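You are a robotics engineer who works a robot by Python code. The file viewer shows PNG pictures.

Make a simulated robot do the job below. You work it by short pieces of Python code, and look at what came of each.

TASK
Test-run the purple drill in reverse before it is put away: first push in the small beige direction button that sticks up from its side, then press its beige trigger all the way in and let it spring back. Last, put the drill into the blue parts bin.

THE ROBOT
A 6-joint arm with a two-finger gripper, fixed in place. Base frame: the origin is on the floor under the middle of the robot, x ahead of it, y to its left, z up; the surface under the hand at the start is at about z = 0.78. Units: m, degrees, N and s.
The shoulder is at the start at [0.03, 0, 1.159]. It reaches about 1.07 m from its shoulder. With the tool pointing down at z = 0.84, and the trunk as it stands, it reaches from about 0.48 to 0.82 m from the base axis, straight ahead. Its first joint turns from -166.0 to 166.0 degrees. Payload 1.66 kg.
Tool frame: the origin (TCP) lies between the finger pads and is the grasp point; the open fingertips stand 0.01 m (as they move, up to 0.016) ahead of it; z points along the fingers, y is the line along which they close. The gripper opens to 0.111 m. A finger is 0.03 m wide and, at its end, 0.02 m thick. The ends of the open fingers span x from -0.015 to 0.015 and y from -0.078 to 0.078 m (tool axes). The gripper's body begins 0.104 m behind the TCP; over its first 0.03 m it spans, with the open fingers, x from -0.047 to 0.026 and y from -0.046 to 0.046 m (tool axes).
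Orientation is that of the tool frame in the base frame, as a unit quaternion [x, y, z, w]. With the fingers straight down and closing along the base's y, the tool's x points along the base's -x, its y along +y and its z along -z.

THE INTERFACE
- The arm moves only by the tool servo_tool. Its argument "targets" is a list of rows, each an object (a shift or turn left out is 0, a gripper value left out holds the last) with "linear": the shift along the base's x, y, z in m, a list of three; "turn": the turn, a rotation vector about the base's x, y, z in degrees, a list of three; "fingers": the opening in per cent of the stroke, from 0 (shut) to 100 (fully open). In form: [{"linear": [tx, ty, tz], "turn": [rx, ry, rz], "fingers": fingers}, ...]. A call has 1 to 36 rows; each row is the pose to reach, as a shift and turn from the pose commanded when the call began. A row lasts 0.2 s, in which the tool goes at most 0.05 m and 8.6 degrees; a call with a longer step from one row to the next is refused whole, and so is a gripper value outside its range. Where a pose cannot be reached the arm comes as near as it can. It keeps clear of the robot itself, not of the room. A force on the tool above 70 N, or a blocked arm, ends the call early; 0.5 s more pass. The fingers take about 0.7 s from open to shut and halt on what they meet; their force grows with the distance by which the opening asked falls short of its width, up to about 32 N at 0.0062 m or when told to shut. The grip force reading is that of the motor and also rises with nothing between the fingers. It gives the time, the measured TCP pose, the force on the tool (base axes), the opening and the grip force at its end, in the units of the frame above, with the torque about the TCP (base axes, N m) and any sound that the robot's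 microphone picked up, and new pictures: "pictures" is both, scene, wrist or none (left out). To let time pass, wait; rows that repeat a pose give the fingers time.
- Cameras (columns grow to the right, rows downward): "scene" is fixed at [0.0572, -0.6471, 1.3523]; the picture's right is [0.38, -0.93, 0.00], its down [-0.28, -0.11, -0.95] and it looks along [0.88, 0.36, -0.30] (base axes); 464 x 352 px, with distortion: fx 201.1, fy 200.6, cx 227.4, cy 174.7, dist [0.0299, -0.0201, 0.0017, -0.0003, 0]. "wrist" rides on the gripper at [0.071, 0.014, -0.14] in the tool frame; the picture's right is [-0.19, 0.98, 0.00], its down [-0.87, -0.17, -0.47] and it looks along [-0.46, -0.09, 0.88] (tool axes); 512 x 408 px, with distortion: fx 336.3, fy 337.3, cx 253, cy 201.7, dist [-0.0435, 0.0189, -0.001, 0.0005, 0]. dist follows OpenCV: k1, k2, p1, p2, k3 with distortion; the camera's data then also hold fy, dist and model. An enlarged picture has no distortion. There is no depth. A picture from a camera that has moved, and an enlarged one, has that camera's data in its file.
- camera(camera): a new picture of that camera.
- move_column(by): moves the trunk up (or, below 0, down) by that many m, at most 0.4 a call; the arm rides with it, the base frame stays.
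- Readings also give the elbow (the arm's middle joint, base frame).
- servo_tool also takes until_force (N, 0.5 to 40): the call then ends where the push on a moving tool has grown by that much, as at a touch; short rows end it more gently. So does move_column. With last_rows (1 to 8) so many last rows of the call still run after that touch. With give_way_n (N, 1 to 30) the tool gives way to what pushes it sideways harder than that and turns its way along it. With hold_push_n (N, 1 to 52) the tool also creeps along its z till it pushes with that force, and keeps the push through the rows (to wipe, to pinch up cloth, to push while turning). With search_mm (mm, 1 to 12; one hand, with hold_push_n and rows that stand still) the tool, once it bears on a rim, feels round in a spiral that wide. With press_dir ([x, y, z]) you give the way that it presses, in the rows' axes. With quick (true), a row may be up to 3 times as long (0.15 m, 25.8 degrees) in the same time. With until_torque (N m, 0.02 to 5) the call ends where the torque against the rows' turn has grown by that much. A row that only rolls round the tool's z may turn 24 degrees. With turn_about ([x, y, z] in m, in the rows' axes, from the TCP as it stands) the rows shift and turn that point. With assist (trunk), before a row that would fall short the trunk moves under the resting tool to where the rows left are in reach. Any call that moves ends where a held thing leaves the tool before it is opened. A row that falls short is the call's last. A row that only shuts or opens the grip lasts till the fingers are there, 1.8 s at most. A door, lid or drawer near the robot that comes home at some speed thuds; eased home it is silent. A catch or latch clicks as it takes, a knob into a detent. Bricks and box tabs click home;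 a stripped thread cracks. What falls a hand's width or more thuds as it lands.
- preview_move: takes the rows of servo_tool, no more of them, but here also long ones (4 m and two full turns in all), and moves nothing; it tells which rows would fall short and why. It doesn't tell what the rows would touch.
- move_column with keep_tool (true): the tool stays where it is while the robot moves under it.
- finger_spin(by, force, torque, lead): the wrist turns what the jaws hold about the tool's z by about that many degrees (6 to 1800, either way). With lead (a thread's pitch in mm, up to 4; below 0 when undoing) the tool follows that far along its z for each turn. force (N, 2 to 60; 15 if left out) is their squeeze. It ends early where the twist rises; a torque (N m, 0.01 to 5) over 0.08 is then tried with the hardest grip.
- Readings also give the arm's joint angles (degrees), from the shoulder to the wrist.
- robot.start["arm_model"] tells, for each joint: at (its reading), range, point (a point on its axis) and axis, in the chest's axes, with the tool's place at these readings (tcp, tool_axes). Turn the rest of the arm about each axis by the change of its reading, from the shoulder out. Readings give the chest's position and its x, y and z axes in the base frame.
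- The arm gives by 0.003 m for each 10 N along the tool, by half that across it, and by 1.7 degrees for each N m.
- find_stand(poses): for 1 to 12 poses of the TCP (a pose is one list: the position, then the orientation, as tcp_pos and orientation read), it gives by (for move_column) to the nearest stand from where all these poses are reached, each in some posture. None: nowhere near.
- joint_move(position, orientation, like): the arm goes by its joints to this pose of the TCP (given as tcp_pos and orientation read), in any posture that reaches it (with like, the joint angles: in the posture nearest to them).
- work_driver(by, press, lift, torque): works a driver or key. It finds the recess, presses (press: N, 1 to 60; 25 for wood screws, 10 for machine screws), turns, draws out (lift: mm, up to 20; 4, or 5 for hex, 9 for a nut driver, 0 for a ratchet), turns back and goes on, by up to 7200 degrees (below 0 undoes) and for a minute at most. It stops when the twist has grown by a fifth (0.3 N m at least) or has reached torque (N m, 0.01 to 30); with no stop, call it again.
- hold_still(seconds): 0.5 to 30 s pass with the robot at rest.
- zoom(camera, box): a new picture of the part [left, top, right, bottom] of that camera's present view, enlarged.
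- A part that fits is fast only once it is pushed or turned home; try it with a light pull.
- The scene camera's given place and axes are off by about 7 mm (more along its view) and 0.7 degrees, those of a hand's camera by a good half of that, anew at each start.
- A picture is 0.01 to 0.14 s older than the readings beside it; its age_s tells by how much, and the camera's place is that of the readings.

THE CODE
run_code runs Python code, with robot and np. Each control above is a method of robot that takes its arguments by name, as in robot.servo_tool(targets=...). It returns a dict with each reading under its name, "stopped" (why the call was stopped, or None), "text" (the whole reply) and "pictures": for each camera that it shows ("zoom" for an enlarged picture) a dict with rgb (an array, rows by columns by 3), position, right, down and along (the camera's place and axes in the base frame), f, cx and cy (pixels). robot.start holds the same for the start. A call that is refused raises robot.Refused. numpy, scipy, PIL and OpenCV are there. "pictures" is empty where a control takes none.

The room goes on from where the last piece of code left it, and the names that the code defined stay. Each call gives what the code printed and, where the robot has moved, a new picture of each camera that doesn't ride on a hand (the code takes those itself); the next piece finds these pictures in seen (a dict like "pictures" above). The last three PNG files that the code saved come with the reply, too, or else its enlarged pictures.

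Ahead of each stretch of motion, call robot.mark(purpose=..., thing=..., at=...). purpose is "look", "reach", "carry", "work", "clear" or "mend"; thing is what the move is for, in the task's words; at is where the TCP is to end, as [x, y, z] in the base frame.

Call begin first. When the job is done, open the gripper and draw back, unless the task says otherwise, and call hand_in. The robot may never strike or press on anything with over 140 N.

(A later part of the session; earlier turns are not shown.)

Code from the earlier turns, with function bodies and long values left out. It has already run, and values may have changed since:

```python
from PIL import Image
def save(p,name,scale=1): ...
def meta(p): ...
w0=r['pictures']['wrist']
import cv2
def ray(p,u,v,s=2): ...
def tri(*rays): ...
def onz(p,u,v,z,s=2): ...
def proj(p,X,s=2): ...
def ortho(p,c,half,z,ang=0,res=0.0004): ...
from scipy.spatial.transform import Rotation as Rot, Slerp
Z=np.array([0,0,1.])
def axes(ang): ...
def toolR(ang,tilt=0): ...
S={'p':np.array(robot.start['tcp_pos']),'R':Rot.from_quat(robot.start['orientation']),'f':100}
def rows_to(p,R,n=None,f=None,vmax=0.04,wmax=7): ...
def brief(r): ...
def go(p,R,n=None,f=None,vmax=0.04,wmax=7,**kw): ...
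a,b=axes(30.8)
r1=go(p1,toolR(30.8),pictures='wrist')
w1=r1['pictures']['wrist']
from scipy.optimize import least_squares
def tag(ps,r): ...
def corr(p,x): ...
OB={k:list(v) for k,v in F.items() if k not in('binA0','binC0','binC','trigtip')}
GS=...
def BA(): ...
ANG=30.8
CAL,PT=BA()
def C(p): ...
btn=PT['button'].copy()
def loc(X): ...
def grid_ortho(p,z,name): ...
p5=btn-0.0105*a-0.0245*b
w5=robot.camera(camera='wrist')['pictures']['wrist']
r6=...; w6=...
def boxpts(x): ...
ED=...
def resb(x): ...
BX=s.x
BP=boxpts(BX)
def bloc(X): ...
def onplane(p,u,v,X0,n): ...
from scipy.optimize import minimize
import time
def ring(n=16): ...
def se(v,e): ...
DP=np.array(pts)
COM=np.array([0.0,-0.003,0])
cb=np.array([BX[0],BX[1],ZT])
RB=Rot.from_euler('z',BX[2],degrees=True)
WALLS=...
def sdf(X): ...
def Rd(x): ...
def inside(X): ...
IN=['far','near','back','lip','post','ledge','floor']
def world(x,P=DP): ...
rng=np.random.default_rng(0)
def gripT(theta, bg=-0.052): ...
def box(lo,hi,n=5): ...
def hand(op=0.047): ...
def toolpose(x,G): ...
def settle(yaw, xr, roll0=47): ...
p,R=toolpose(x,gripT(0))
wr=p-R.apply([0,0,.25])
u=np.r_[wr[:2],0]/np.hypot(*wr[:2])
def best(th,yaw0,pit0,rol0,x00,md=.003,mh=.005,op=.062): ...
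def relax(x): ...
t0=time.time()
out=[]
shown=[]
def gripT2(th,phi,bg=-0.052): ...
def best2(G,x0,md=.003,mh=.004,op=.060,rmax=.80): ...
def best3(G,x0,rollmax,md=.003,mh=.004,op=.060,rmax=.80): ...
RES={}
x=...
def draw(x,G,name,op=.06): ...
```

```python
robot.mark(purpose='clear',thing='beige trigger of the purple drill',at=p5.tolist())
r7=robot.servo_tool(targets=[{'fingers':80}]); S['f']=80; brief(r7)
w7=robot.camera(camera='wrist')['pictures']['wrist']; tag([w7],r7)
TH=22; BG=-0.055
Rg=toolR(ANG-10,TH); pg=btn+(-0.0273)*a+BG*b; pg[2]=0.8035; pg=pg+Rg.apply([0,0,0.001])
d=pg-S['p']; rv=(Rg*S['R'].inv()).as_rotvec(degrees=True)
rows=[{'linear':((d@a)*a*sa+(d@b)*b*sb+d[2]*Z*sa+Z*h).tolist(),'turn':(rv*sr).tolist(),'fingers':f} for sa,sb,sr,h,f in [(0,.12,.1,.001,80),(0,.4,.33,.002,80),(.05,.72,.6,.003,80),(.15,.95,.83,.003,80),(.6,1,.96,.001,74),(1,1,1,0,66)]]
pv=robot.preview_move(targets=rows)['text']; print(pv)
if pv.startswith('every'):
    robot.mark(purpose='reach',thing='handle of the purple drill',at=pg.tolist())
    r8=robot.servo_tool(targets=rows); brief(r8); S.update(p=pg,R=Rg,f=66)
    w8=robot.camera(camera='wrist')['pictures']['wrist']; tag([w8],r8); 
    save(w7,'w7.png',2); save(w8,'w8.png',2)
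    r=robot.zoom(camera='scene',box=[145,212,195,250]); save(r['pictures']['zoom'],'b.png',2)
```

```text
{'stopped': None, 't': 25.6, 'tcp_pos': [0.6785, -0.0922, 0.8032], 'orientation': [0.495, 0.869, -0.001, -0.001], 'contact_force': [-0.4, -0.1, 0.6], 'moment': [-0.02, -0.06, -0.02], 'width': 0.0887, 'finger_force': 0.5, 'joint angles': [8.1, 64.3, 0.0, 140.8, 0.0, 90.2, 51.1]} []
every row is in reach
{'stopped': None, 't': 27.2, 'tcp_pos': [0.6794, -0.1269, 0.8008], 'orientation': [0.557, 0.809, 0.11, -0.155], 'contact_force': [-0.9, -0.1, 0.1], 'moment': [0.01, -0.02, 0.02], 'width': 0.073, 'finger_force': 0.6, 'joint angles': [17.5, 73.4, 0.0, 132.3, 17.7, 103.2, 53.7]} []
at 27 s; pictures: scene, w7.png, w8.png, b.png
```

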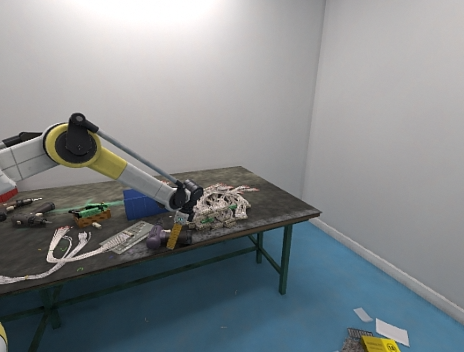

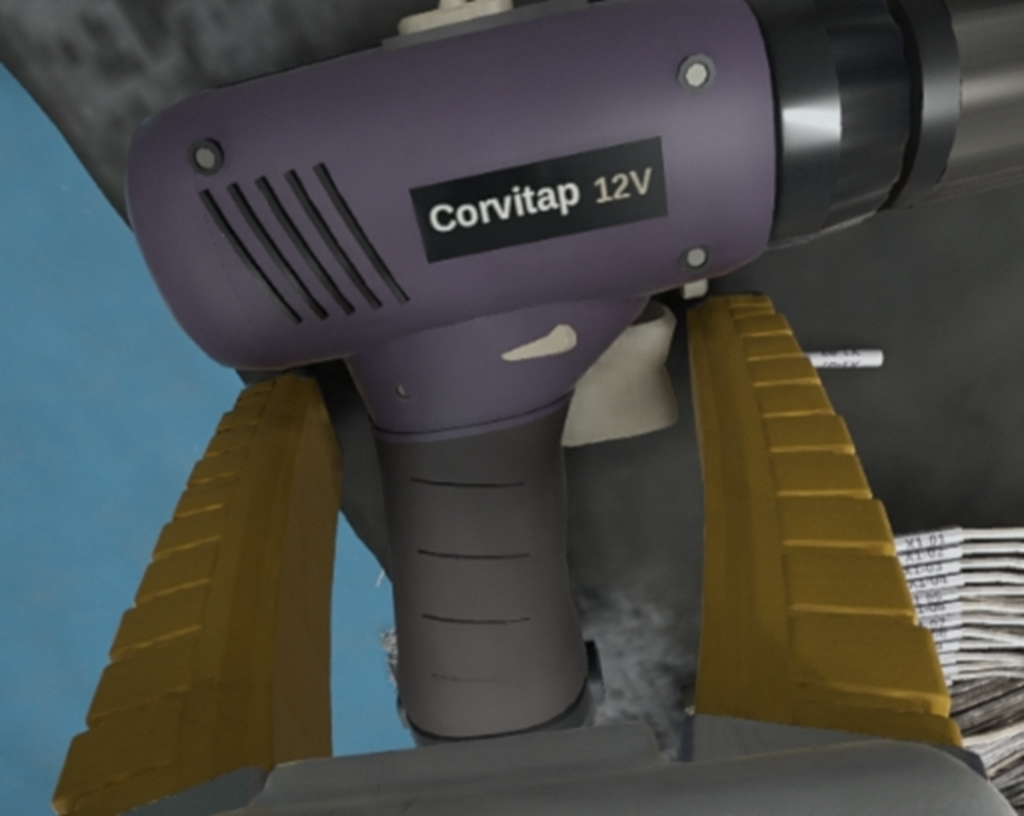

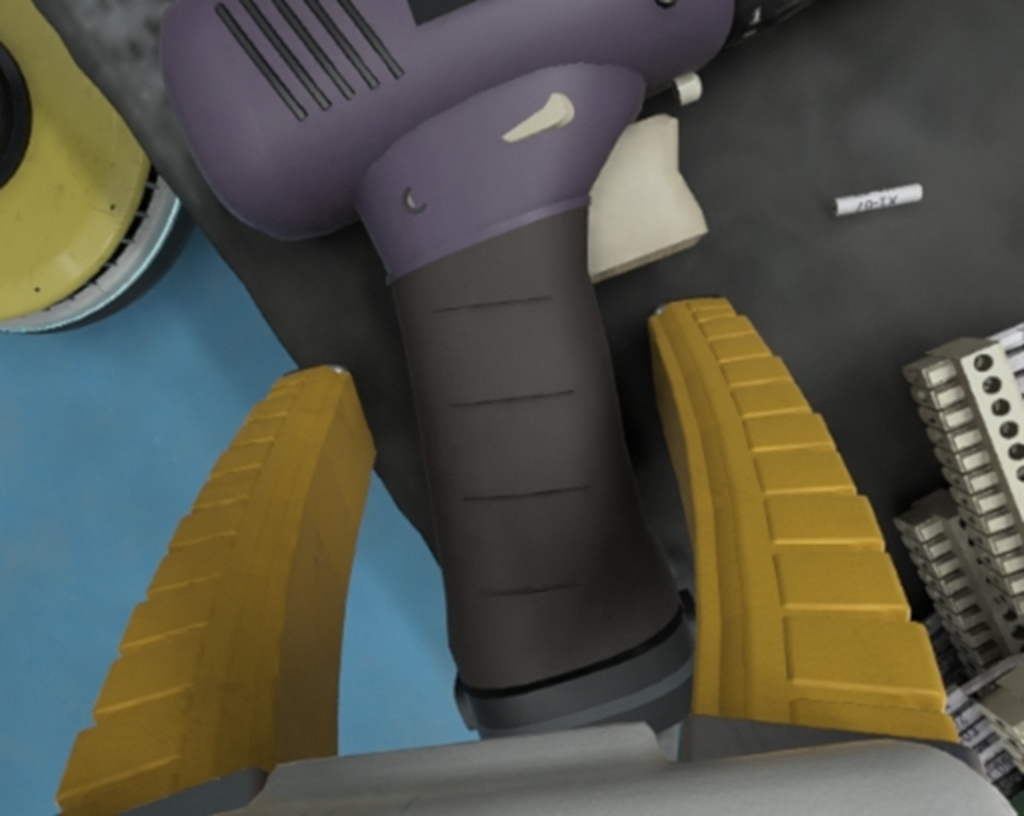

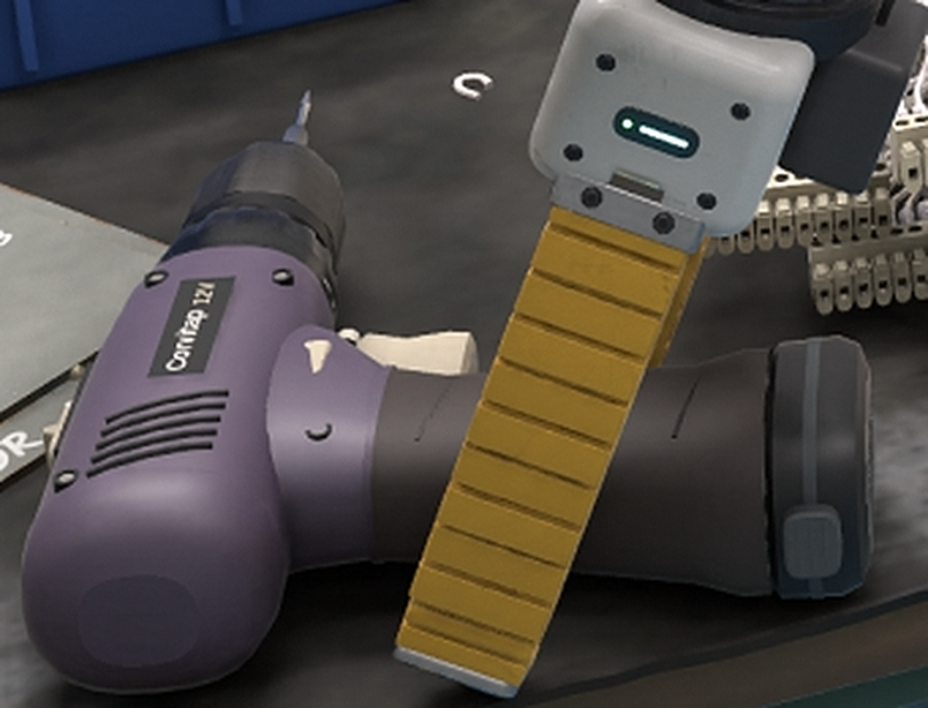

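```python
p9=pg+[0,0,0.055]; R9=toolR(ANG-10,2)
robot.mark(purpose='carry',thing='purple drill',at=p9.tolist())
r=robot.servo_tool(targets=[{'fingers':45},{'fingers':0}]); S['f']=0; brief(r)
w9a=robot.camera(camera='wrist')['pictures']['wrist']; tag([w9a],r); save(w9a,'w9a.png',2)
r9=go(p9,R9,n=8); print(r9['text'])
w9=robot.camera(camera='wrist')['pictures']['wrist']; tag([w9],r9); save(w9,'w9.png',2)
r=robot.zoom(camera='scene',box=[135,200,205,253]); s9=r['pictures']['zoom']; save(s9,'s9.png',2)
```

```text
{'stopped': None, 't': 28.9, 'tcp_pos': [0.6801, -0.1281, 0.803], 'orientation': [0.559, 0.807, 0.11, -0.154], 'contact_force': [3.3, 2.8, -0.1], 'moment': [0.03, -0.04, -0.06], 'width': 0.0449, 'finger_force': 31.4, 'joint angles': [17.5, 73.4, 0.0, 132.2, 17.7, 103.1, 53.9]} []
{'stopped': None, 't': 31.0, 'tcp_pos': [0.6812, -0.1271, 0.8587], 'orientation': [0.567, 0.824, 0.007, -0.013], 'contact_force': [0.4, 1.2, -8.5], 'moment': [-0.35, 0.03, -0.02], 'width': 0.0449, 'finger_force': 31.9, 'joint angles': [11.6, 59.2, 0.0, 134.6, 1.5, 91.0, 57.5]} []
t: 31.0
tcp_pos: [0.6812, -0.1271, 0.8587]
orientation: [0.567, 0.824, 0.007, -0.013]
contact_force: [0.4, 1.2, -8.5]
moment: [-0.35, 0.03, -0.02]
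width: 0.0449
finger_force: 31.9
joint angles: [11.6, 59.2, 0.0, 134.6, 1.5, 91.0, 57.5]
elbow: [0.3439, -0.0663, 1.3527]
joints allow a turn about the tool's z of: [110.0, -230.0]
trunk travel left (down, up): [-0.157, 0.433]
chest position: [0.0006, -0.0007, 1.1587]
chest axes: [[1.0, 0.0, -0.0006], [0.0, 1.0, 0.0], [0.0006, 0.0, 1.0]]
at 31 s; pictures: scene, w9a.png, w9.png, s9.png
```

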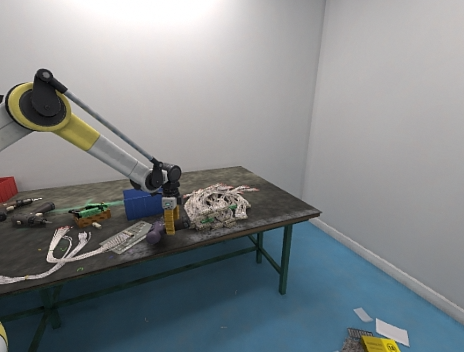

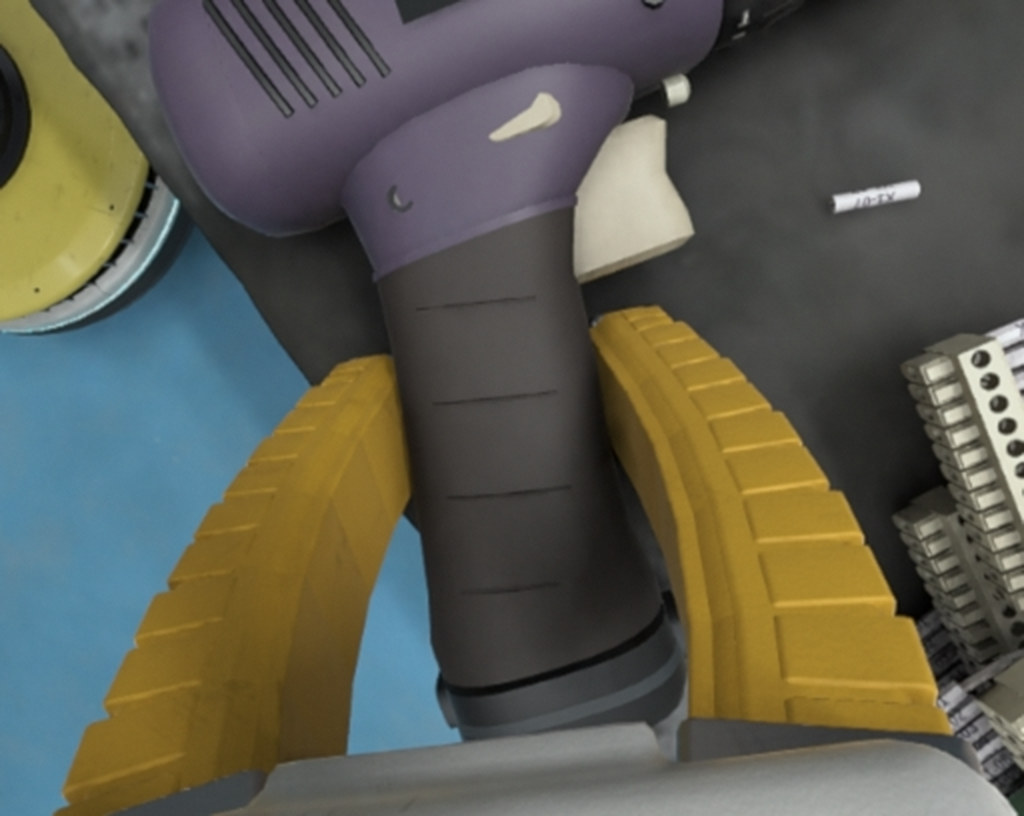

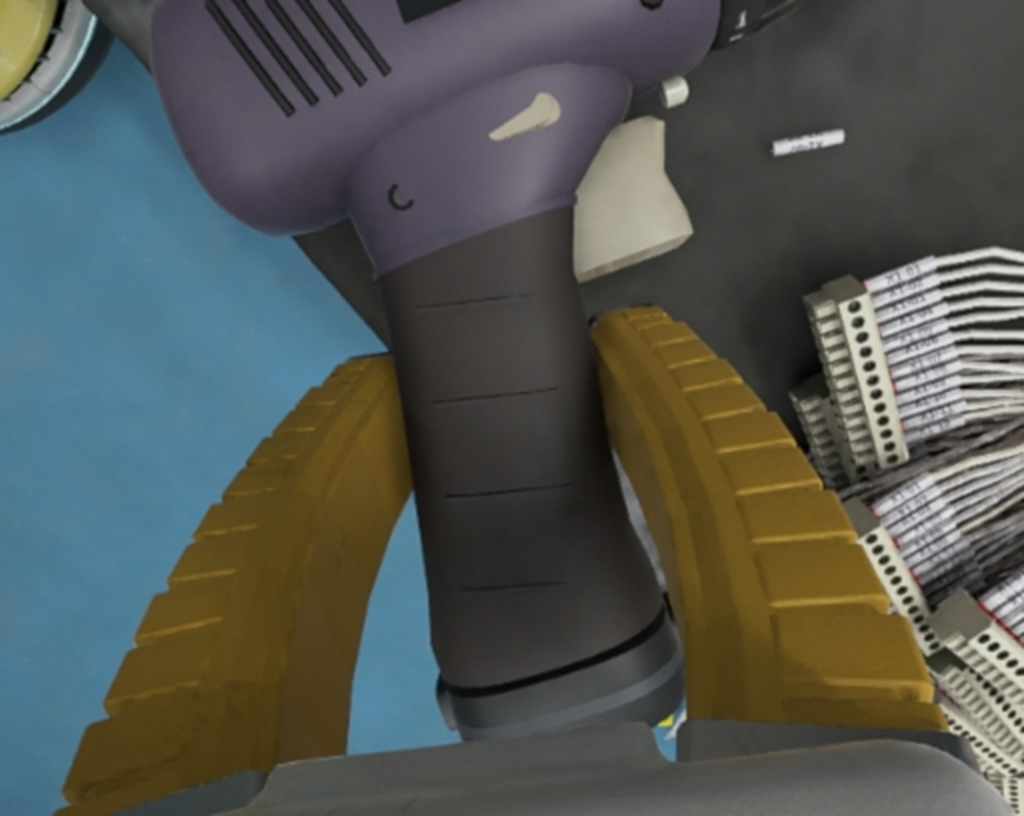

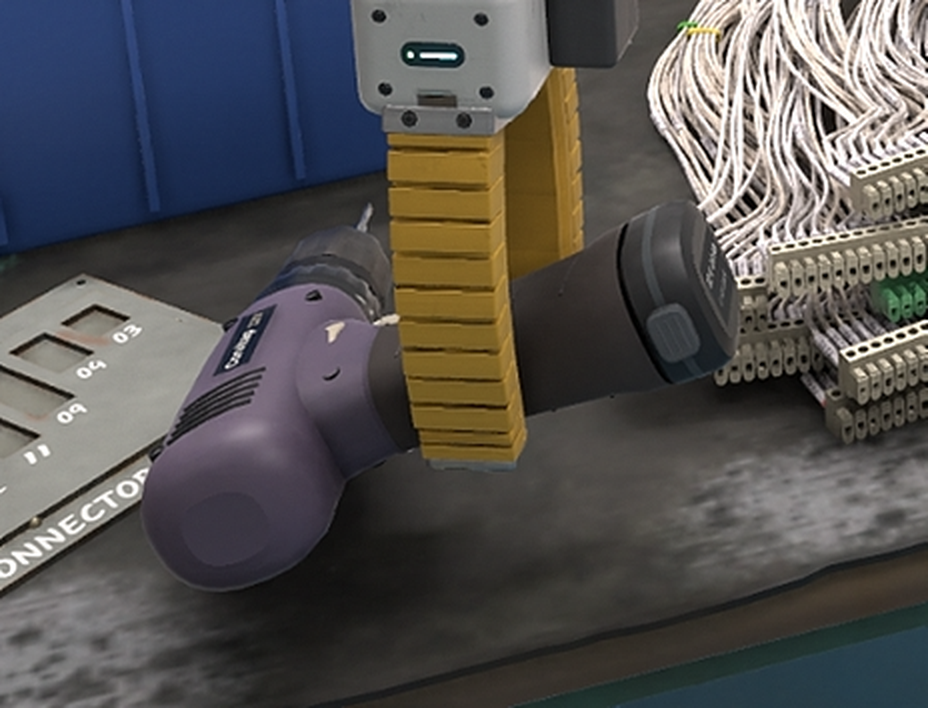

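```python
DF={k:loc(PT[k])-[0,0,0.805] for k in ['screwFT','screwFB','screwH','screwR','tip','l1','l2','l3','l4']}
def fit_drill(obs,tp,tR,G0):
    R0=tR*G0[1].inv(); t0=tp-R0.apply(G0[0])
    def pose(x):
        R=Rot.from_rotvec(x[3:])*R0; return R, tp-R.apply(G0[0])+x[:3]
    def res(x):
        R,t=pose(x)
        return np.concatenate([(proj(C(p),R.apply(DF[k])+t)-[u,v])/3 for k,p,u,v in obs]+[x[:3]/.004,x[3:]/.06])
    s=least_squares(res,np.zeros(6),x_scale=.01); R,t=pose(s.x); print('fit',s.x[:3],np.degrees(s.x[3:]),np.round(s.fun*3,0))
    return R.inv().apply(tp-t),R.inv()*tR
G=fit_drill([('screwFB',s9,313,295),('screwH',s9,331,373),('tip',s9,370,204),('l2',s9,246,367),('l3',s9,270,308),('screwFT',s9,229,324),('screwR',s9,156,450),('screwH',w9,401,197),('l2',w9,403,22),('screwFB',w9,652,-2)],np.array(r9['tcp_pos']),Rot.from_quat(r9['orientation']),gripT2(22,0,-0.055))
print(G[0],G[1].as_matrix()); COM=np.array([-0.002,-0.018,0])
for rm in (58,62,66):
  for md in (.003,.005):
    x,c,wr_,c1,c2=best3(G,np.r_[.025,0,.09,np.radians([152,-20,rm])],rm,md=md,op=.056)
    print(md,x[:3],world(x,COM),np.degrees(x[3:]).round(1),round(c,3),wr_.round(3),c1,c2); RES[rm,md]=x
y=relax(relax(x)); print(world(y,COM),np.degrees(y[3:]))
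```

```text
fit [-0.0059 -0.0009 -0.0007] [-1.2604  0.4011 -1.188 ] [-2.  2. -2.  2.  0.  1.  0. -4.  5. -4. -0.  1. -3.  3. -1.  2.  2.  3.
  1. -4. -4. -1. -1. -1.  0. -1.]
[-0.0196 -0.0563 -0.0025] [[ 0.1388  0.987   0.0813]
 [ 0.9099 -0.1595  0.383 ]
 [ 0.391   0.0209 -0.9202]]
0.003 [0.0381 0.0003 0.081 ] [0.0408 0.0095 0.0963] [154.3 -13.2  58. ] -0.0 0.799 ['near', 'back', 'lip'] ['far', 'ledge']
0.005 [0.0364 0.0042 0.0844] [0.0393 0.0135 0.0997] [151.7 -14.3  58. ] -0.0 0.8 ['far', 'near', 'lip', 'post'] ['far']
0.003 [0.0338 0.0015 0.0701] [0.0365 0.0097 0.086 ] [150.7 -13.1  62. ] 0.0 0.781 ['far', 'near', 'lip', 'post', 'floor'] ['ledge']
0.005 [0.0363 0.0026 0.0779] [0.0387 0.0109 0.0938] [151.8 -13.6  62. ] 0.0 0.783 ['far', 'near', 'back', 'lip', 'post'] ['far']
0.003 [ 0.0341 -0.0005  0.0688] [0.0365 0.0065 0.0853] [150.8 -11.6  66. ] 0.0 0.765 ['far', 'near', 'lip', 'post', 'floor'] ['ledge']
0.005 [0.0359 0.0025 0.0718] [0.038  0.0107 0.0878] [151.8 -14.1  62.7] -0.0 0.779 ['far', 'near', 'back', 'lip', 'post', 'floor'] ['far']
[0.044  0.0144 0.07  ] [149.5554  -7.209   46.9937]
at 31 s; pictures: none, as the robot has not moved
```

```python
def maxclear(G,zc,x0,roll=63,pmin=-26,op=.047):
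    HP=G[0]+G[1].apply(hand(op)); WP=G[0]+G[1].apply([0,0,-.25]); sc=np.array([.1,.1,.1,1,1,1,.1])
    def con(y):
        x=y*sc; w=cb+RB.apply(world(x,WP)); I=inside(world(x))
        return 10*np.r_[I[:,:-1].min(1)-x[6],I[:,-1].min(),inside(world(x,HP)).min(1)-x[6],.795-np.hypot(*w[:2])]
    y0=np.r_[x0[:6],0.003]/sc
    bd=[(v-.15,v+.15) for v in y0]; bd[2]=(None,None); bd[4]=(np.radians(pmin),0); bd[5]=(np.radians(roll-2),np.radians(roll+2)); bd[6]=(-.1,.15)
    s=minimize(lambda y:-y[6]+.3*np.sum((y[[0,1,3,4,5]]-y0[[0,1,3,4,5]])**2),y0,constraints=[{'type':'ineq','fun':con},{'type':'eq','fun':lambda y:10*(world(y*sc,COM)[2]-zc)}],method='SLSQP',bounds=bd)
    return s.x*sc
x=RES[66,.005]; PATH={}
for zc in (.070,.075,.085,.10,.12,.14,.16,.18,.20):
    x=maxclear(G,zc,x); PATH[zc]=x; W_=world(x)
    print(zc,x[:3],np.degrees(x[3:6]).round(1),'clr',x[6].round(4),'tip',world(x,DF['tip']),'low',W_[:,2].min().round(4),toolpose(x,G)[0])
```

```text
0.07 [0.0252 0.0026 0.0539] [147.8  -3.1  61. ] clr 0.0033 tip [-0.1194  0.0775  0.0205] low -0.0009 [0.9218 0.1721 0.8819]
0.075 [ 0.0321 -0.0016  0.0592] [148.5  -3.7  61. ] clr -0.0027 tip [-0.113   0.0714  0.024 ] low 0.0041 [0.9242 0.1654 0.8874]
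0.085 [0.0368 0.0013 0.0688] [151.6 -11.9  63.7] clr 0.0044 tip [-0.1056  0.064   0.0102] low 0.004 [0.9251 0.1726 0.9002]
0.1 [0.0318 0.0039 0.084 ] [152.3 -20.   64.8] clr 0.0075 tip [-0.1023  0.0607  0.004 ] low 0.004 [0.9192 0.1848 0.9166]
0.12 [0.0248 0.0059 0.1046] [151.7 -26.   64. ] clr 0.0089 tip [-0.101   0.0594  0.0101] low 0.0101 [0.9137 0.1959 0.9367]
0.14 [0.0261 0.0069 0.1249] [152.  -26.   61.5] clr 0.0098 tip [-0.1007  0.0591  0.0309] low 0.0309 [0.9175 0.1963 0.9559]
0.16 [0.0315 0.0043 0.145 ] [152.8 -26.   61. ] clr 0.0148 tip [-0.0961  0.0545  0.0511] low 0.0511 [0.9202 0.1911 0.9758]
0.18 [0.0315 0.0043 0.165 ] [152.8 -26.   61. ] clr 0.015 tip [-0.0961  0.0545  0.0711] low 0.0711 [0.9202 0.1911 0.9958]
0.2 [0.0315 0.0043 0.185 ] [152.8 -26.   61. ] clr 0.015 tip [-0.0961  0.0545  0.0911] low 0.0911 [0.9202 0.1911 1.0158]
at 31 s; pictures: none, as the robot has not moved
```

```python
def ss(t,t0,t1): t=np.clip((t-t0)/(t1-t0),0,1); return 3*t*t-2*t**3
ph,Rh=toolpose(PATH[.20],G); d=ph-S['p']; rv=(Rh*S['R'].inv()).as_rotvec(degrees=True); n=28; rows=[]; cl=[]
DT=G[1].inv().apply(DP-G[0])
for i in range(1,n+1):
    t=i/n; lin=np.r_[d[:2]*ss(t,.08,.88),(d[2]+.055)*ss(t,-.02,.55)-.055*ss(t,.72,1)]; tr=rv*ss(t,.03,.82)
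    rows.append({'linear':lin.tolist(),'turn':tr.tolist()})
    R=Rot.from_rotvec(tr,degrees=True)*S['R']; X=S['p']+lin+R.apply(np.vstack([DT,hand()])); cl.append((sdf(bloc(X)).min().round(3),X[:,2].min().round(3)))
print(np.array(cl).T); pv=robot.preview_move(targets=rows)['text']; print(pv)
if pv.startswith('every') and min(c[0] for c in cl)>.012:
    robot.mark(purpose='carry',thing='purple drill into the blue parts bin',at=ph.tolist())
    r10=robot.servo_tool(targets=rows); print(r10['text']); S.update(p=ph,R=Rh)
    w10=robot.camera(camera='wrist')['pictures']['wrist']; tag([w10],r10); save(w10,'w10.png',2)
    r=robot.zoom(camera='scene',box=[104,146,184,207]); s10=r['pictures']['zoom']; save(s10,'s10.png',2)
```

```text
[[0.095 0.095 0.094 0.089 0.082 0.071 0.06  0.05  0.047 0.05  0.056 0.062
  0.064 0.062 0.058 0.053 0.049 0.051 0.055 0.051 0.042 0.031 0.022 0.016
  0.015 0.015 0.015 0.015]
 [0.804 0.813 0.824 0.837 0.852 0.868 0.885 0.901 0.916 0.93  0.943 0.953
  0.958 0.961 0.959 0.954 0.948 0.941 0.936 0.931 0.926 0.918 0.909 0.898
  0.888 0.879 0.873 0.87 ]]
every row is in reach
t: 37.4
tcp_pos: [0.9204, 0.1911, 1.0152]
orientation: [-0.207, 0.909, -0.081, 0.352]
contact_force: [-0.4, -0.5, -9.0]
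moment: [0.0, -0.2, 0.01]
width: 0.0449
finger_force: 31.6
joint angles: [-14.9, 61.5, 0.0, 113.5, -13.5, 49.4, -5.6]
elbow: [0.3463, 0.0843, 1.3361]
joints allow a turn about the tool's z of: [170.0, -160.0]
trunk travel left (down, up): [-0.157, 0.433]
chest position: [0.0007, -0.0005, 1.1587]
chest axes: [[1.0, 0.0, -0.0007], [0.0, 1.0, -0.0002], [0.0007, 0.0002, 1.0]]
at 37 s; pictures: scene, w10.png, s10.png
```

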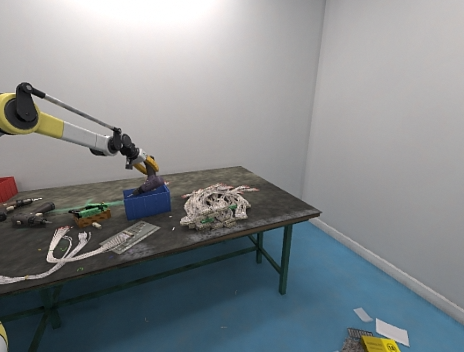

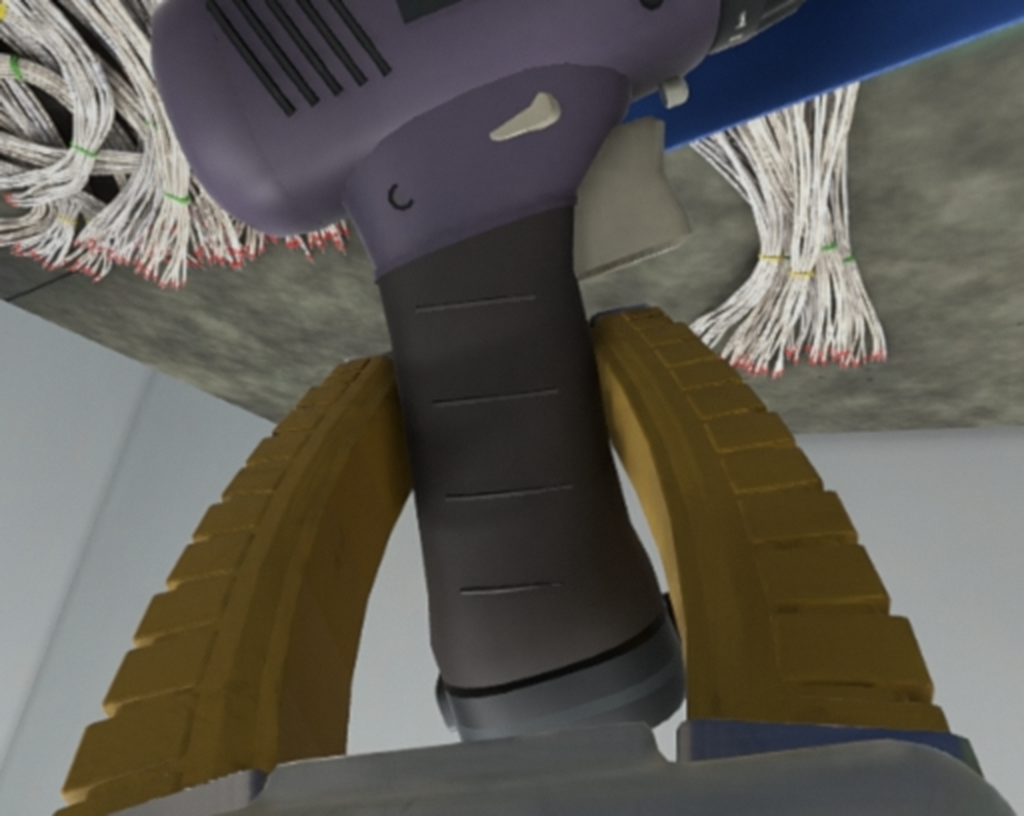

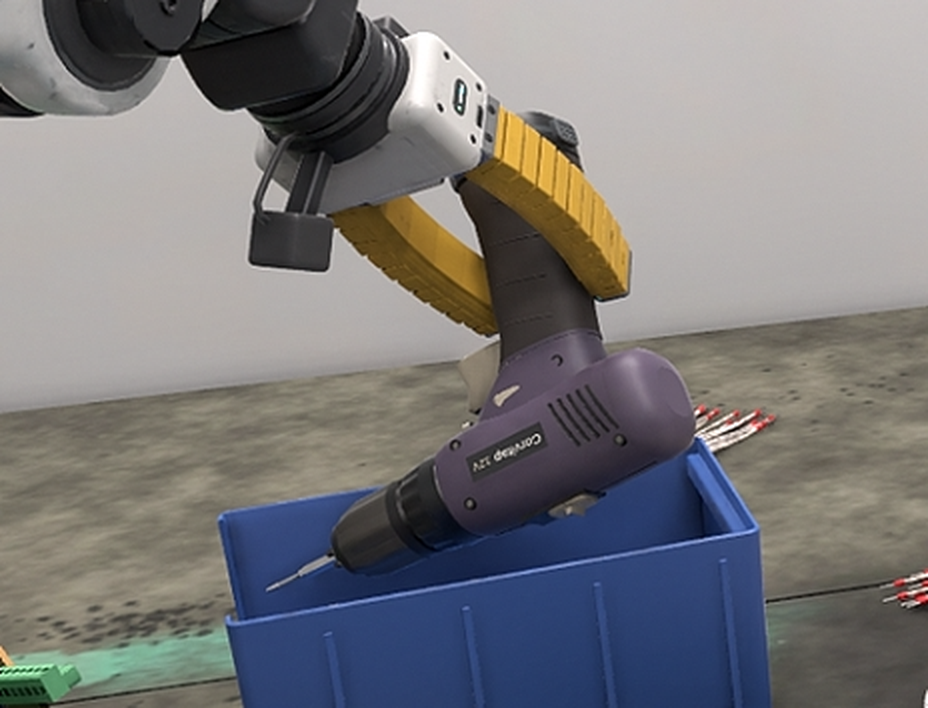

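```python
def overlay(p,nm,tp,tR,G):
    im=cv2.resize(p['rgb'],None,fx=2,fy=2,interpolation=cv2.INTER_CUBIC); q=C(p)
    for n1,n2 in [('A','B'),('B','D'),('D','C'),('C','A'),('A','A0'),('B','B0'),('C','C0'),('D','D0'),('C0','A0')]:
        X=np.linspace(BP[n1],BP[n2],30); X=X[((X-q['position'])@q['along'])/np.linalg.norm(X-q['position'],axis=1)>.6]
        if len(X)>1: cv2.polylines(im,[np.round(proj(q,X).T).astype('i4')],False,(255,255,0),1)
    X=tp+tR.apply(G[1].inv().apply(np.array(list(DF.values()))-G[0]))
    for u in proj(q,X).T:
        if np.all(np.abs(u)<3000): cv2.circle(im,tuple(int(round(v)) for v in u),4,(0,255,0),1)
    Image.fromarray(im).save(nm)
tp,tR=np.array(r10['tcp_pos']),Rot.from_quat(r10['orientation'])
overlay(w10,'a.png',tp,tR,G); overlay(s10,'b.png',tp,tR,G)
G2=fit_drill([('screwFB',s10,455,443),('screwH',s10,557,359),('tip',s10,267,590),('l2',s10,539,422),('l3',s10,466,459),('l1',s10,548,445),('l4',s10,474,482),('screwFT',s10,470,503),('screwR',s10,620,440),('screwH',w10,401,197),('l2',w10,403,22),('screwFB',w10,652,-2)],tp,tR,G)
print(G2[0]); print('far rim',[bloc(onz(C(w10),u,v,0.9016)) for u,v in [(668,150),(860,82),(1020,25)]])
```

```text
fit [ 0.0034  0.0024 -0.0043] [-0.5155  1.6137 -0.5798] [  6.  -5.   6.  -4.   4.  -8.   5.  -7.   4.  -8.   3.  -6.   3.  -7.
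   3.  -7.   3.  -6.   5.  -9.   7.  -4.   3. -11.   3.   2.  -3.  -0.
   1.  -1.]
[-0.0223 -0.0572  0.0029]
far rim [array([0.0382, 0.0817, 0.1226]), array([-0.0226,  0.0832,  0.1226]), array([-0.0601,  0.084 ,  0.1226])]
at 37 s; pictures: a.png, b.png
```

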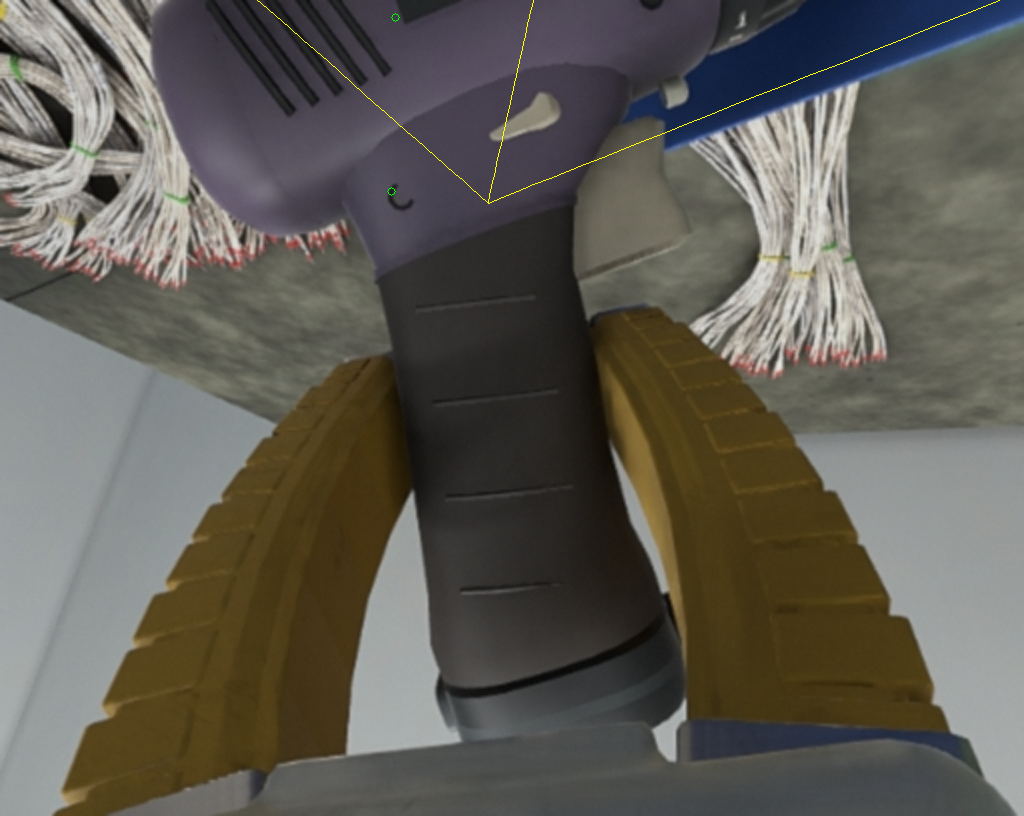

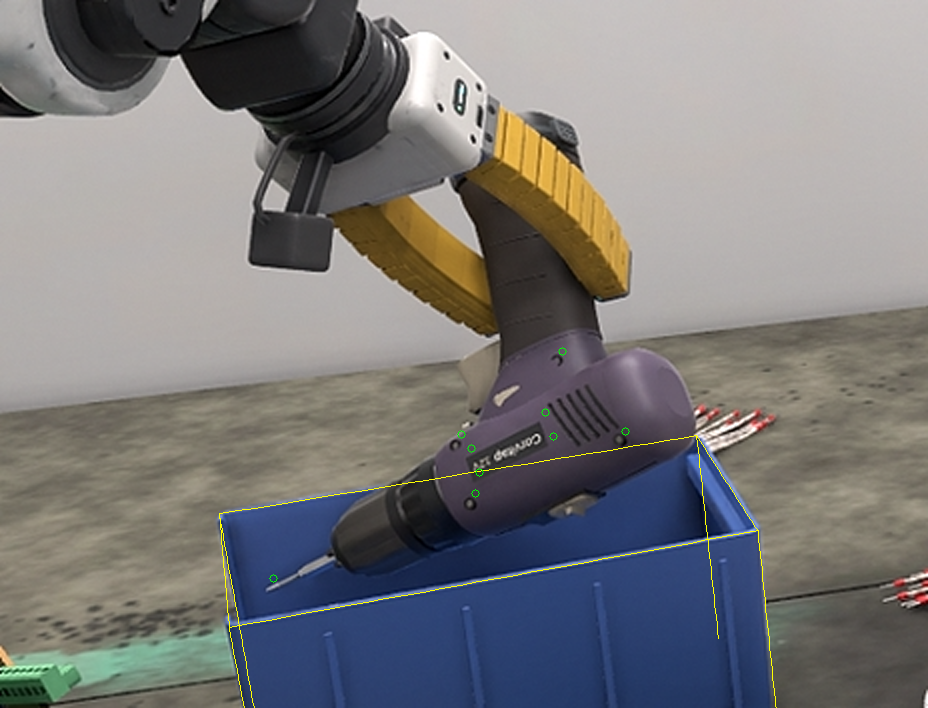

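```python
s6=robot.zoom(camera='scene',box=[145,212,195,250])['pictures']['zoom']
def TP(r): return (np.array(r['tcp_pos']),Rot.from_quat(r['orientation']))
for w_,r_ in((w0,robot.start),(w1,r1),(w6,r6),(w9,r9),(w10,r10)): print(TP(r_)[1].inv().apply(w_['position']-TP(r_)[0]),TP(r_)[1].inv().apply(w_['along']))
GS2=[GS[0]+[(s9,TP(r9),(378,16),(481,19)),(s10,TP(r10),(440,107),(446,56)),(s6,TP(r6),(254,9),(397,2))],GS[1]+[(s9,TP(r9),(385,88),(486,92)),(s10,TP(r10),(472,141),(476,95)),(s6,TP(r6),(264,107),(407,97))]]
OB2={k:list(v) for k,v in OB.items() if not k.startswith('bin')}
for k,o in {'screwFT':(w5,722,69),'screwFB':(w5,717,254),'screwR':(w5,228,149),'screwH':(w5,422,386),'l1':(w5,433,182),'l2':(w5,451,257),'l3':(w5,692,210),'l4':(w5,686,131)}.items(): OB2[k].append(o)
IH=[(TP(r9),[('screwFB',s9,313,295),('screwH',s9,331,373),('tip',s9,370,204),('l2',s9,246,367),('l3',s9,270,308),('screwFT',s9,229,324),('screwR',s9,156,450),('screwH',w9,401,197),('l2',w9,403,22),('screwFB',w9,652,-2)]),
(TP(r10),[('screwFB',s10,455,443),('screwH',s10,557,359),('tip',s10,267,590),('l2',s10,539,422),('l3',s10,466,459),('l1',s10,548,445),('l4',s10,474,482),('screwFT',s10,470,503),('screwR',s10,620,440),('screwH',w10,401,197),('l2',w10,403,22),('screwFB',w10,652,-2)])]
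ED2=[e for e in ED]+[(w10,'B','D',[(668,150),(860,82),(1020,25)])]
def BA2():
    keys=list(OB2); nk=len(keys)
    RD=Rot.from_euler('z',ANG,degrees=True); tD=np.r_[btn[:2],.805]
    X0=np.concatenate([CAL]+[PT[k] for k in keys]+[[0.015,-0.045,-0.142],[0.015,-0.045,-0.118],np.zeros(6),BX*[1,1,.01,1,1,1,1],[.002]])
    def unpack(x):
        n=12+3*nk; return {k:x[12+3*i:15+3*i] for i,k in enumerate(keys)},x[n:n+6].reshape(2,3),(G[0]+x[n+6:n+9],Rot.from_rotvec(x[n+9:n+12])*G[1]),x[n+12:n+19]*[1,1,100,1,1,1,1],x[-1]
    def res(x):
        P,T,Gx,bx,tp_=unpack(x); cache={}
        def cam(p):
            if id(p) not in cache: cache[id(p)]=corr(p,x)
            return cache[id(p)]
        R=[x[:3]/np.array([.005,.005,.009]),x[3:6]/np.radians(.5),x[6:9]/np.array([.003,.003,.005]),x[9:12]/np.radians(.35)]
        for k in keys:
            for p,u,v in OB2[k]: R.append((proj(cam(p),P[k])-[u,v])/np.hypot(1.5,2*p['f']*0.0005/np.linalg.norm(P[k]-p['position'])))
        for j,g in enumerate(GS2):
            R.append([(T[j][1]+0.045)/0.002])
            for p,(tp,tR),u1,u2 in g:
                for u,sg in((u1,1),(u2,-1)): R.append((proj(cam(p),tp+tR.apply(T[j]*[sg,1,1]))-u)/2.5)
        for (tp,tR),obs in IH:
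            for k,p,u,v in obs:
                X=tp+tR.apply(Gx[1].inv().apply(RD.inv().apply(P[k]-tD)-Gx[0])); R.append((proj(cam(p),X)-[u,v])/2.5)
        B=boxpts(bx); B0=boxpts(bx-np.array([0,0,0,2*tp_,2*tp_,0,0]))
        for k in 'ABCD': B[k+'0']=B0[k+'0']
        for p,n1,n2,pts in ED2:
            for q in pts:
                o,d=ray(cam(p),*q); nn=np.cross(B[n1]-o,B[n2]-o); R.append([2*p['f']*(d@nn)/np.linalg.norm(nn)/(2 if '0' not in n1+n2 else 5)])
        return np.concatenate(R)
    s=least_squares(res,X0,loss='soft_l1',x_scale=0.01,max_nfev=25)
    P,T,Gx,bx,tp_=unpack(s.x); sd=np.sqrt(np.diag(np.linalg.inv(s.jac.T@s.jac)))
    print('rms',np.sqrt(np.mean(s.fun**2)),'scene',s.x[:3],np.degrees(s.x[3:6]),'wrist',s.x[6:9],np.degrees(s.x[9:12]))
    DFn={k:RD.inv().apply(P[k]-tD) for k in DF}; off=np.mean([DFn[k]-DF[k] for k in DF],0)
    print('off',off,{k:(DFn[k]-DF[k]-off).round(4) for k in('tip','screwR')},'bin',bx,sd[-8:],tp_,'clip',P['clip'],T)
    return s.x[:12],(Gx[0]-off,Gx[1]),bx
CALn,Gn,BXn=BA2(); print(Gn[0],G[0],np.degrees((Gn[1]*G[1].inv()).as_rotvec()))
```

```text
[ 0.0729  0.0151 -0.1418] [-0.4638 -0.0898  0.8814]
[ 0.0719  0.0143 -0.1406] [-0.4637 -0.0886  0.8815]
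[ 0.0713  0.0148 -0.1404] [-0.4629 -0.0907  0.8818]
[ 0.0719  0.013  -0.1398] [-0.4603 -0.0878  0.8834]
[ 0.0704  0.0151 -0.14  ] [-0.4624 -0.0915  0.882 ]
rms 0.7796576958497801 scene [0.0013 0.0015 0.0134] [-0.3751 -0.8277 -0.0579] wrist [ 0.0016 -0.0001 -0.0076] [ 0.2358 -0.4082 -0.0961]
off [0.003  0.0005 0.003 ] {'tip': array([0.0006, 0.001 , 0.0003]), 'screwR': array([-0.0006, -0.0003,  0.0002])} bin [  0.869    0.1976 -39.6368   0.2349   0.1499   0.7833   0.9054] [0.0014 0.001  0.0033 0.0014 0.001  0.0026 0.0019 0.0013] 0.0034708227369459775 clip [0.8589 0.0336 0.7825] [[ 0.0151 -0.0434 -0.146 ]
 [ 0.0152 -0.0424 -0.1215]]
[-0.0232 -0.0552 -0.0053] [-0.0196 -0.0563 -0.0025] [-0.0785  0.2394 -0.0904]
at 37 s; pictures: 088_zoom.png
```

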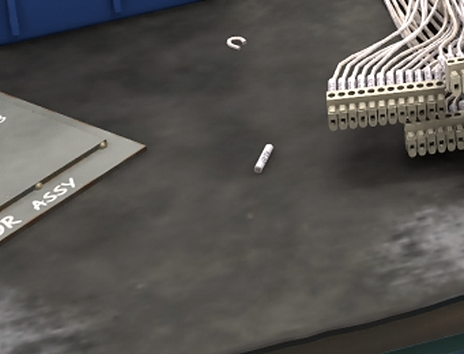

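```python
CAL=CALn; G=Gn; BX=BXn; BP=boxpts(BX); Lb,Wb=axes(BX[2]); ZT=0.7805; cb=np.array([BX[0],BX[1],ZT]); RB=Rot.from_euler('z',BX[2],degrees=True)
hl,hw,H=BX[3]/2,BX[4]/2,0.125
WALLS=[((-hl,hw-.004,0),(hl,hw,H)),((-hl,-hw,0),(hl,-hw+.004,H)),((hl-.004,-hw,0),(hl,hw,H)),((-hl,-hw,0),(-hl+.004,hw,.069)),((-hl,-hw,0),(-hl+.004,-.063,H)),((-hl,.063,0),(-hl+.004,hw,H)),((.107,-hw,.102),(hl,hw,.115)),((-hl,-hw,-.05),(hl,hw,.004))]
WC=np.array([(np.array(l)+h)/2 for l,h in WALLS]); WH=np.array([(np.array(h)-l)/2 for l,h in WALLS])
def inside(X):
    def two(u,v): return np.where((u>0)&(v>0),np.hypot(u,v),np.maximum(u,v))
    x,y,z=X.T; tp=.0025+.003*np.clip(1-z/H,0,1)
    post=np.maximum(two(x+hl-tp,z-H),.063-np.abs(y))
    return np.c_[two(hw-tp-y,z-H),two(y+hw-tp,z-H),two(hl-tp-x,z-H),two(x+hl-tp,z-.069),post,two(.107-x,np.abs(z-.1085)-.0065),z-.004]
overlay(w10,'a.png',*TP(r10),G); overlay(s10,'b.png',*TP(r10),G)
for rm in (58,62,66):
  for md,mh in ((.002,.0),(.003,.002),(.005,.004)):
    x,c,wr_,c1,c2=best3(G,np.r_[.025,0,.09,np.radians([152,-20,rm])],rm,md=md,mh=mh,op=.052)
    print(md,x[:3],world(x,COM),np.degrees(x[3:]).round(1),round(c,3),wr_.round(3),c1,c2,toolpose(x,G)[0]); RES[rm,md]=x
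y=relax(relax(RES[62,.003])); print(world(y,COM),np.degrees(y[3:]),[n for n,v in zip(IN,inside(world(y)).min(0)) if v<.001])
x=RES[62,.003]; PATH={}
for zc in (.075,.085,.10,.12,.14,.16):
    x=maxclear(G,zc,x,roll=62); PATH[zc]=x; W_=world(x)
    print(zc,x[:3],np.degrees(x[3:6]).round(1),'clr',x[6].round(4),'tip',world(x,DF['tip']),'low',W_[:,2].min().round(4),toolpose(x,G)[0])
draw(RES[62,.003],G,'c.png',.052)
```

```text
0.002 [ 0.038  -0.0056  0.0721] [0.0395 0.0041 0.0873] [159.4 -15.1  58. ] -0.0 0.798 ['near', 'back', 'floor'] ['ledge'] [0.9294 0.1763 0.9011]
0.003 [0.0311 0.0025 0.0702] [0.0344 0.0116 0.0855] [149.9 -13.9  58. ] -0.0 0.8 ['far', 'near', 'lip', 'post', 'floor'] [] [0.9303 0.1802 0.899 ]
0.005 [0.0355 0.001  0.0742] [0.0373 0.0107 0.0894] [155.  -16.6  58. ] -0.0 0.799 ['near', 'lip', 'floor'] ['far', 'ledge'] [0.9316 0.1815 0.9035]
0.002 [ 0.0337 -0.0003  0.0655] [0.0373 0.0075 0.0815] [149.7 -10.1  62. ] -0.0 0.786 ['far', 'near', 'floor'] ['ledge'] [0.9286 0.1725 0.8955]
0.003 [0.0325 0.0005 0.0675] [0.0357 0.0084 0.0835] [150.1 -11.4  62. ] -0.0 0.785 ['far', 'near', 'lip', 'post', 'floor'] ['ledge'] [0.9278 0.1752 0.8979]
0.005 [0.0379 0.0038 0.0734] [0.0399 0.0123 0.0893] [151.9 -15.3  62. ] -0.0 0.788 ['back', 'floor'] ['far', 'back', 'ledge'] [0.9327 0.1785 0.9046]
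0.002 [0.0336 0.0005 0.064 ] [0.0368 0.0071 0.0805] [150.8  -8.6  66. ] -0.0 0.773 ['far', 'lip', 'post', 'floor'] ['ledge'] [0.9263 0.1717 0.8956]
0.003 [ 0.0329 -0.0016  0.0658] [0.0359 0.0052 0.0823] [150.2  -9.7  66. ] -0.0 0.769 ['far', 'near', 'lip', 'post', 'floor'] ['ledge'] [0.924  0.1712 0.8978]
0.005 [0.0333 0.0002 0.0708] [0.0353 0.0074 0.0873] [151.1 -12.9  66. ] -0.0 0.769 ['far', 'near', 'lip', 'post', 'floor'] ['ledge'] [0.9245 0.1755 0.9035]
[0.043  0.0126 0.0699] [149.2292  -5.5636  47.8825] ['far', 'near', 'back', 'lip', 'post', 'ledge', 'floor']
0.075 [ 0.0286 -0.003   0.0593] [147.3  -5.1  60. ] clr -0.0022 tip [-0.1145  0.0719  0.0204] low 0.004 [0.9255 0.1686 0.8868]
0.085 [ 0.0288 -0.003   0.0694] [147.3   0.   60. ] clr -0.0036 tip [-0.1166  0.0737  0.0451] low 0.0149 [0.927  0.1645 0.895 ]
0.1 [0.0341 0.0033 0.0839] [152.4 -16.8  64. ] clr 0.008 tip [-0.1041  0.0616  0.0124] low 0.0118 [0.9274 0.1817 0.9164]
0.12 [0.0244 0.0061 0.1046] [152. -26.  64.] clr 0.0104 tip [-0.1016  0.0591  0.0101] low 0.0101 [0.9185 0.1976 0.9378]
0.14 [0.0247 0.0066 0.1248] [151.9 -26.   62.3] clr 0.0108 tip [-0.1017  0.0592  0.0306] low 0.0306 [0.9205 0.198  0.9572]
0.16 [0.0291 0.0045 0.1448] [152.6 -26.   62. ] clr 0.015 tip [-0.098   0.0555  0.0507] low 0.0507 [0.9227 0.1939 0.9771]
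at 37 s; pictures: a.png, b.png, c.png
```

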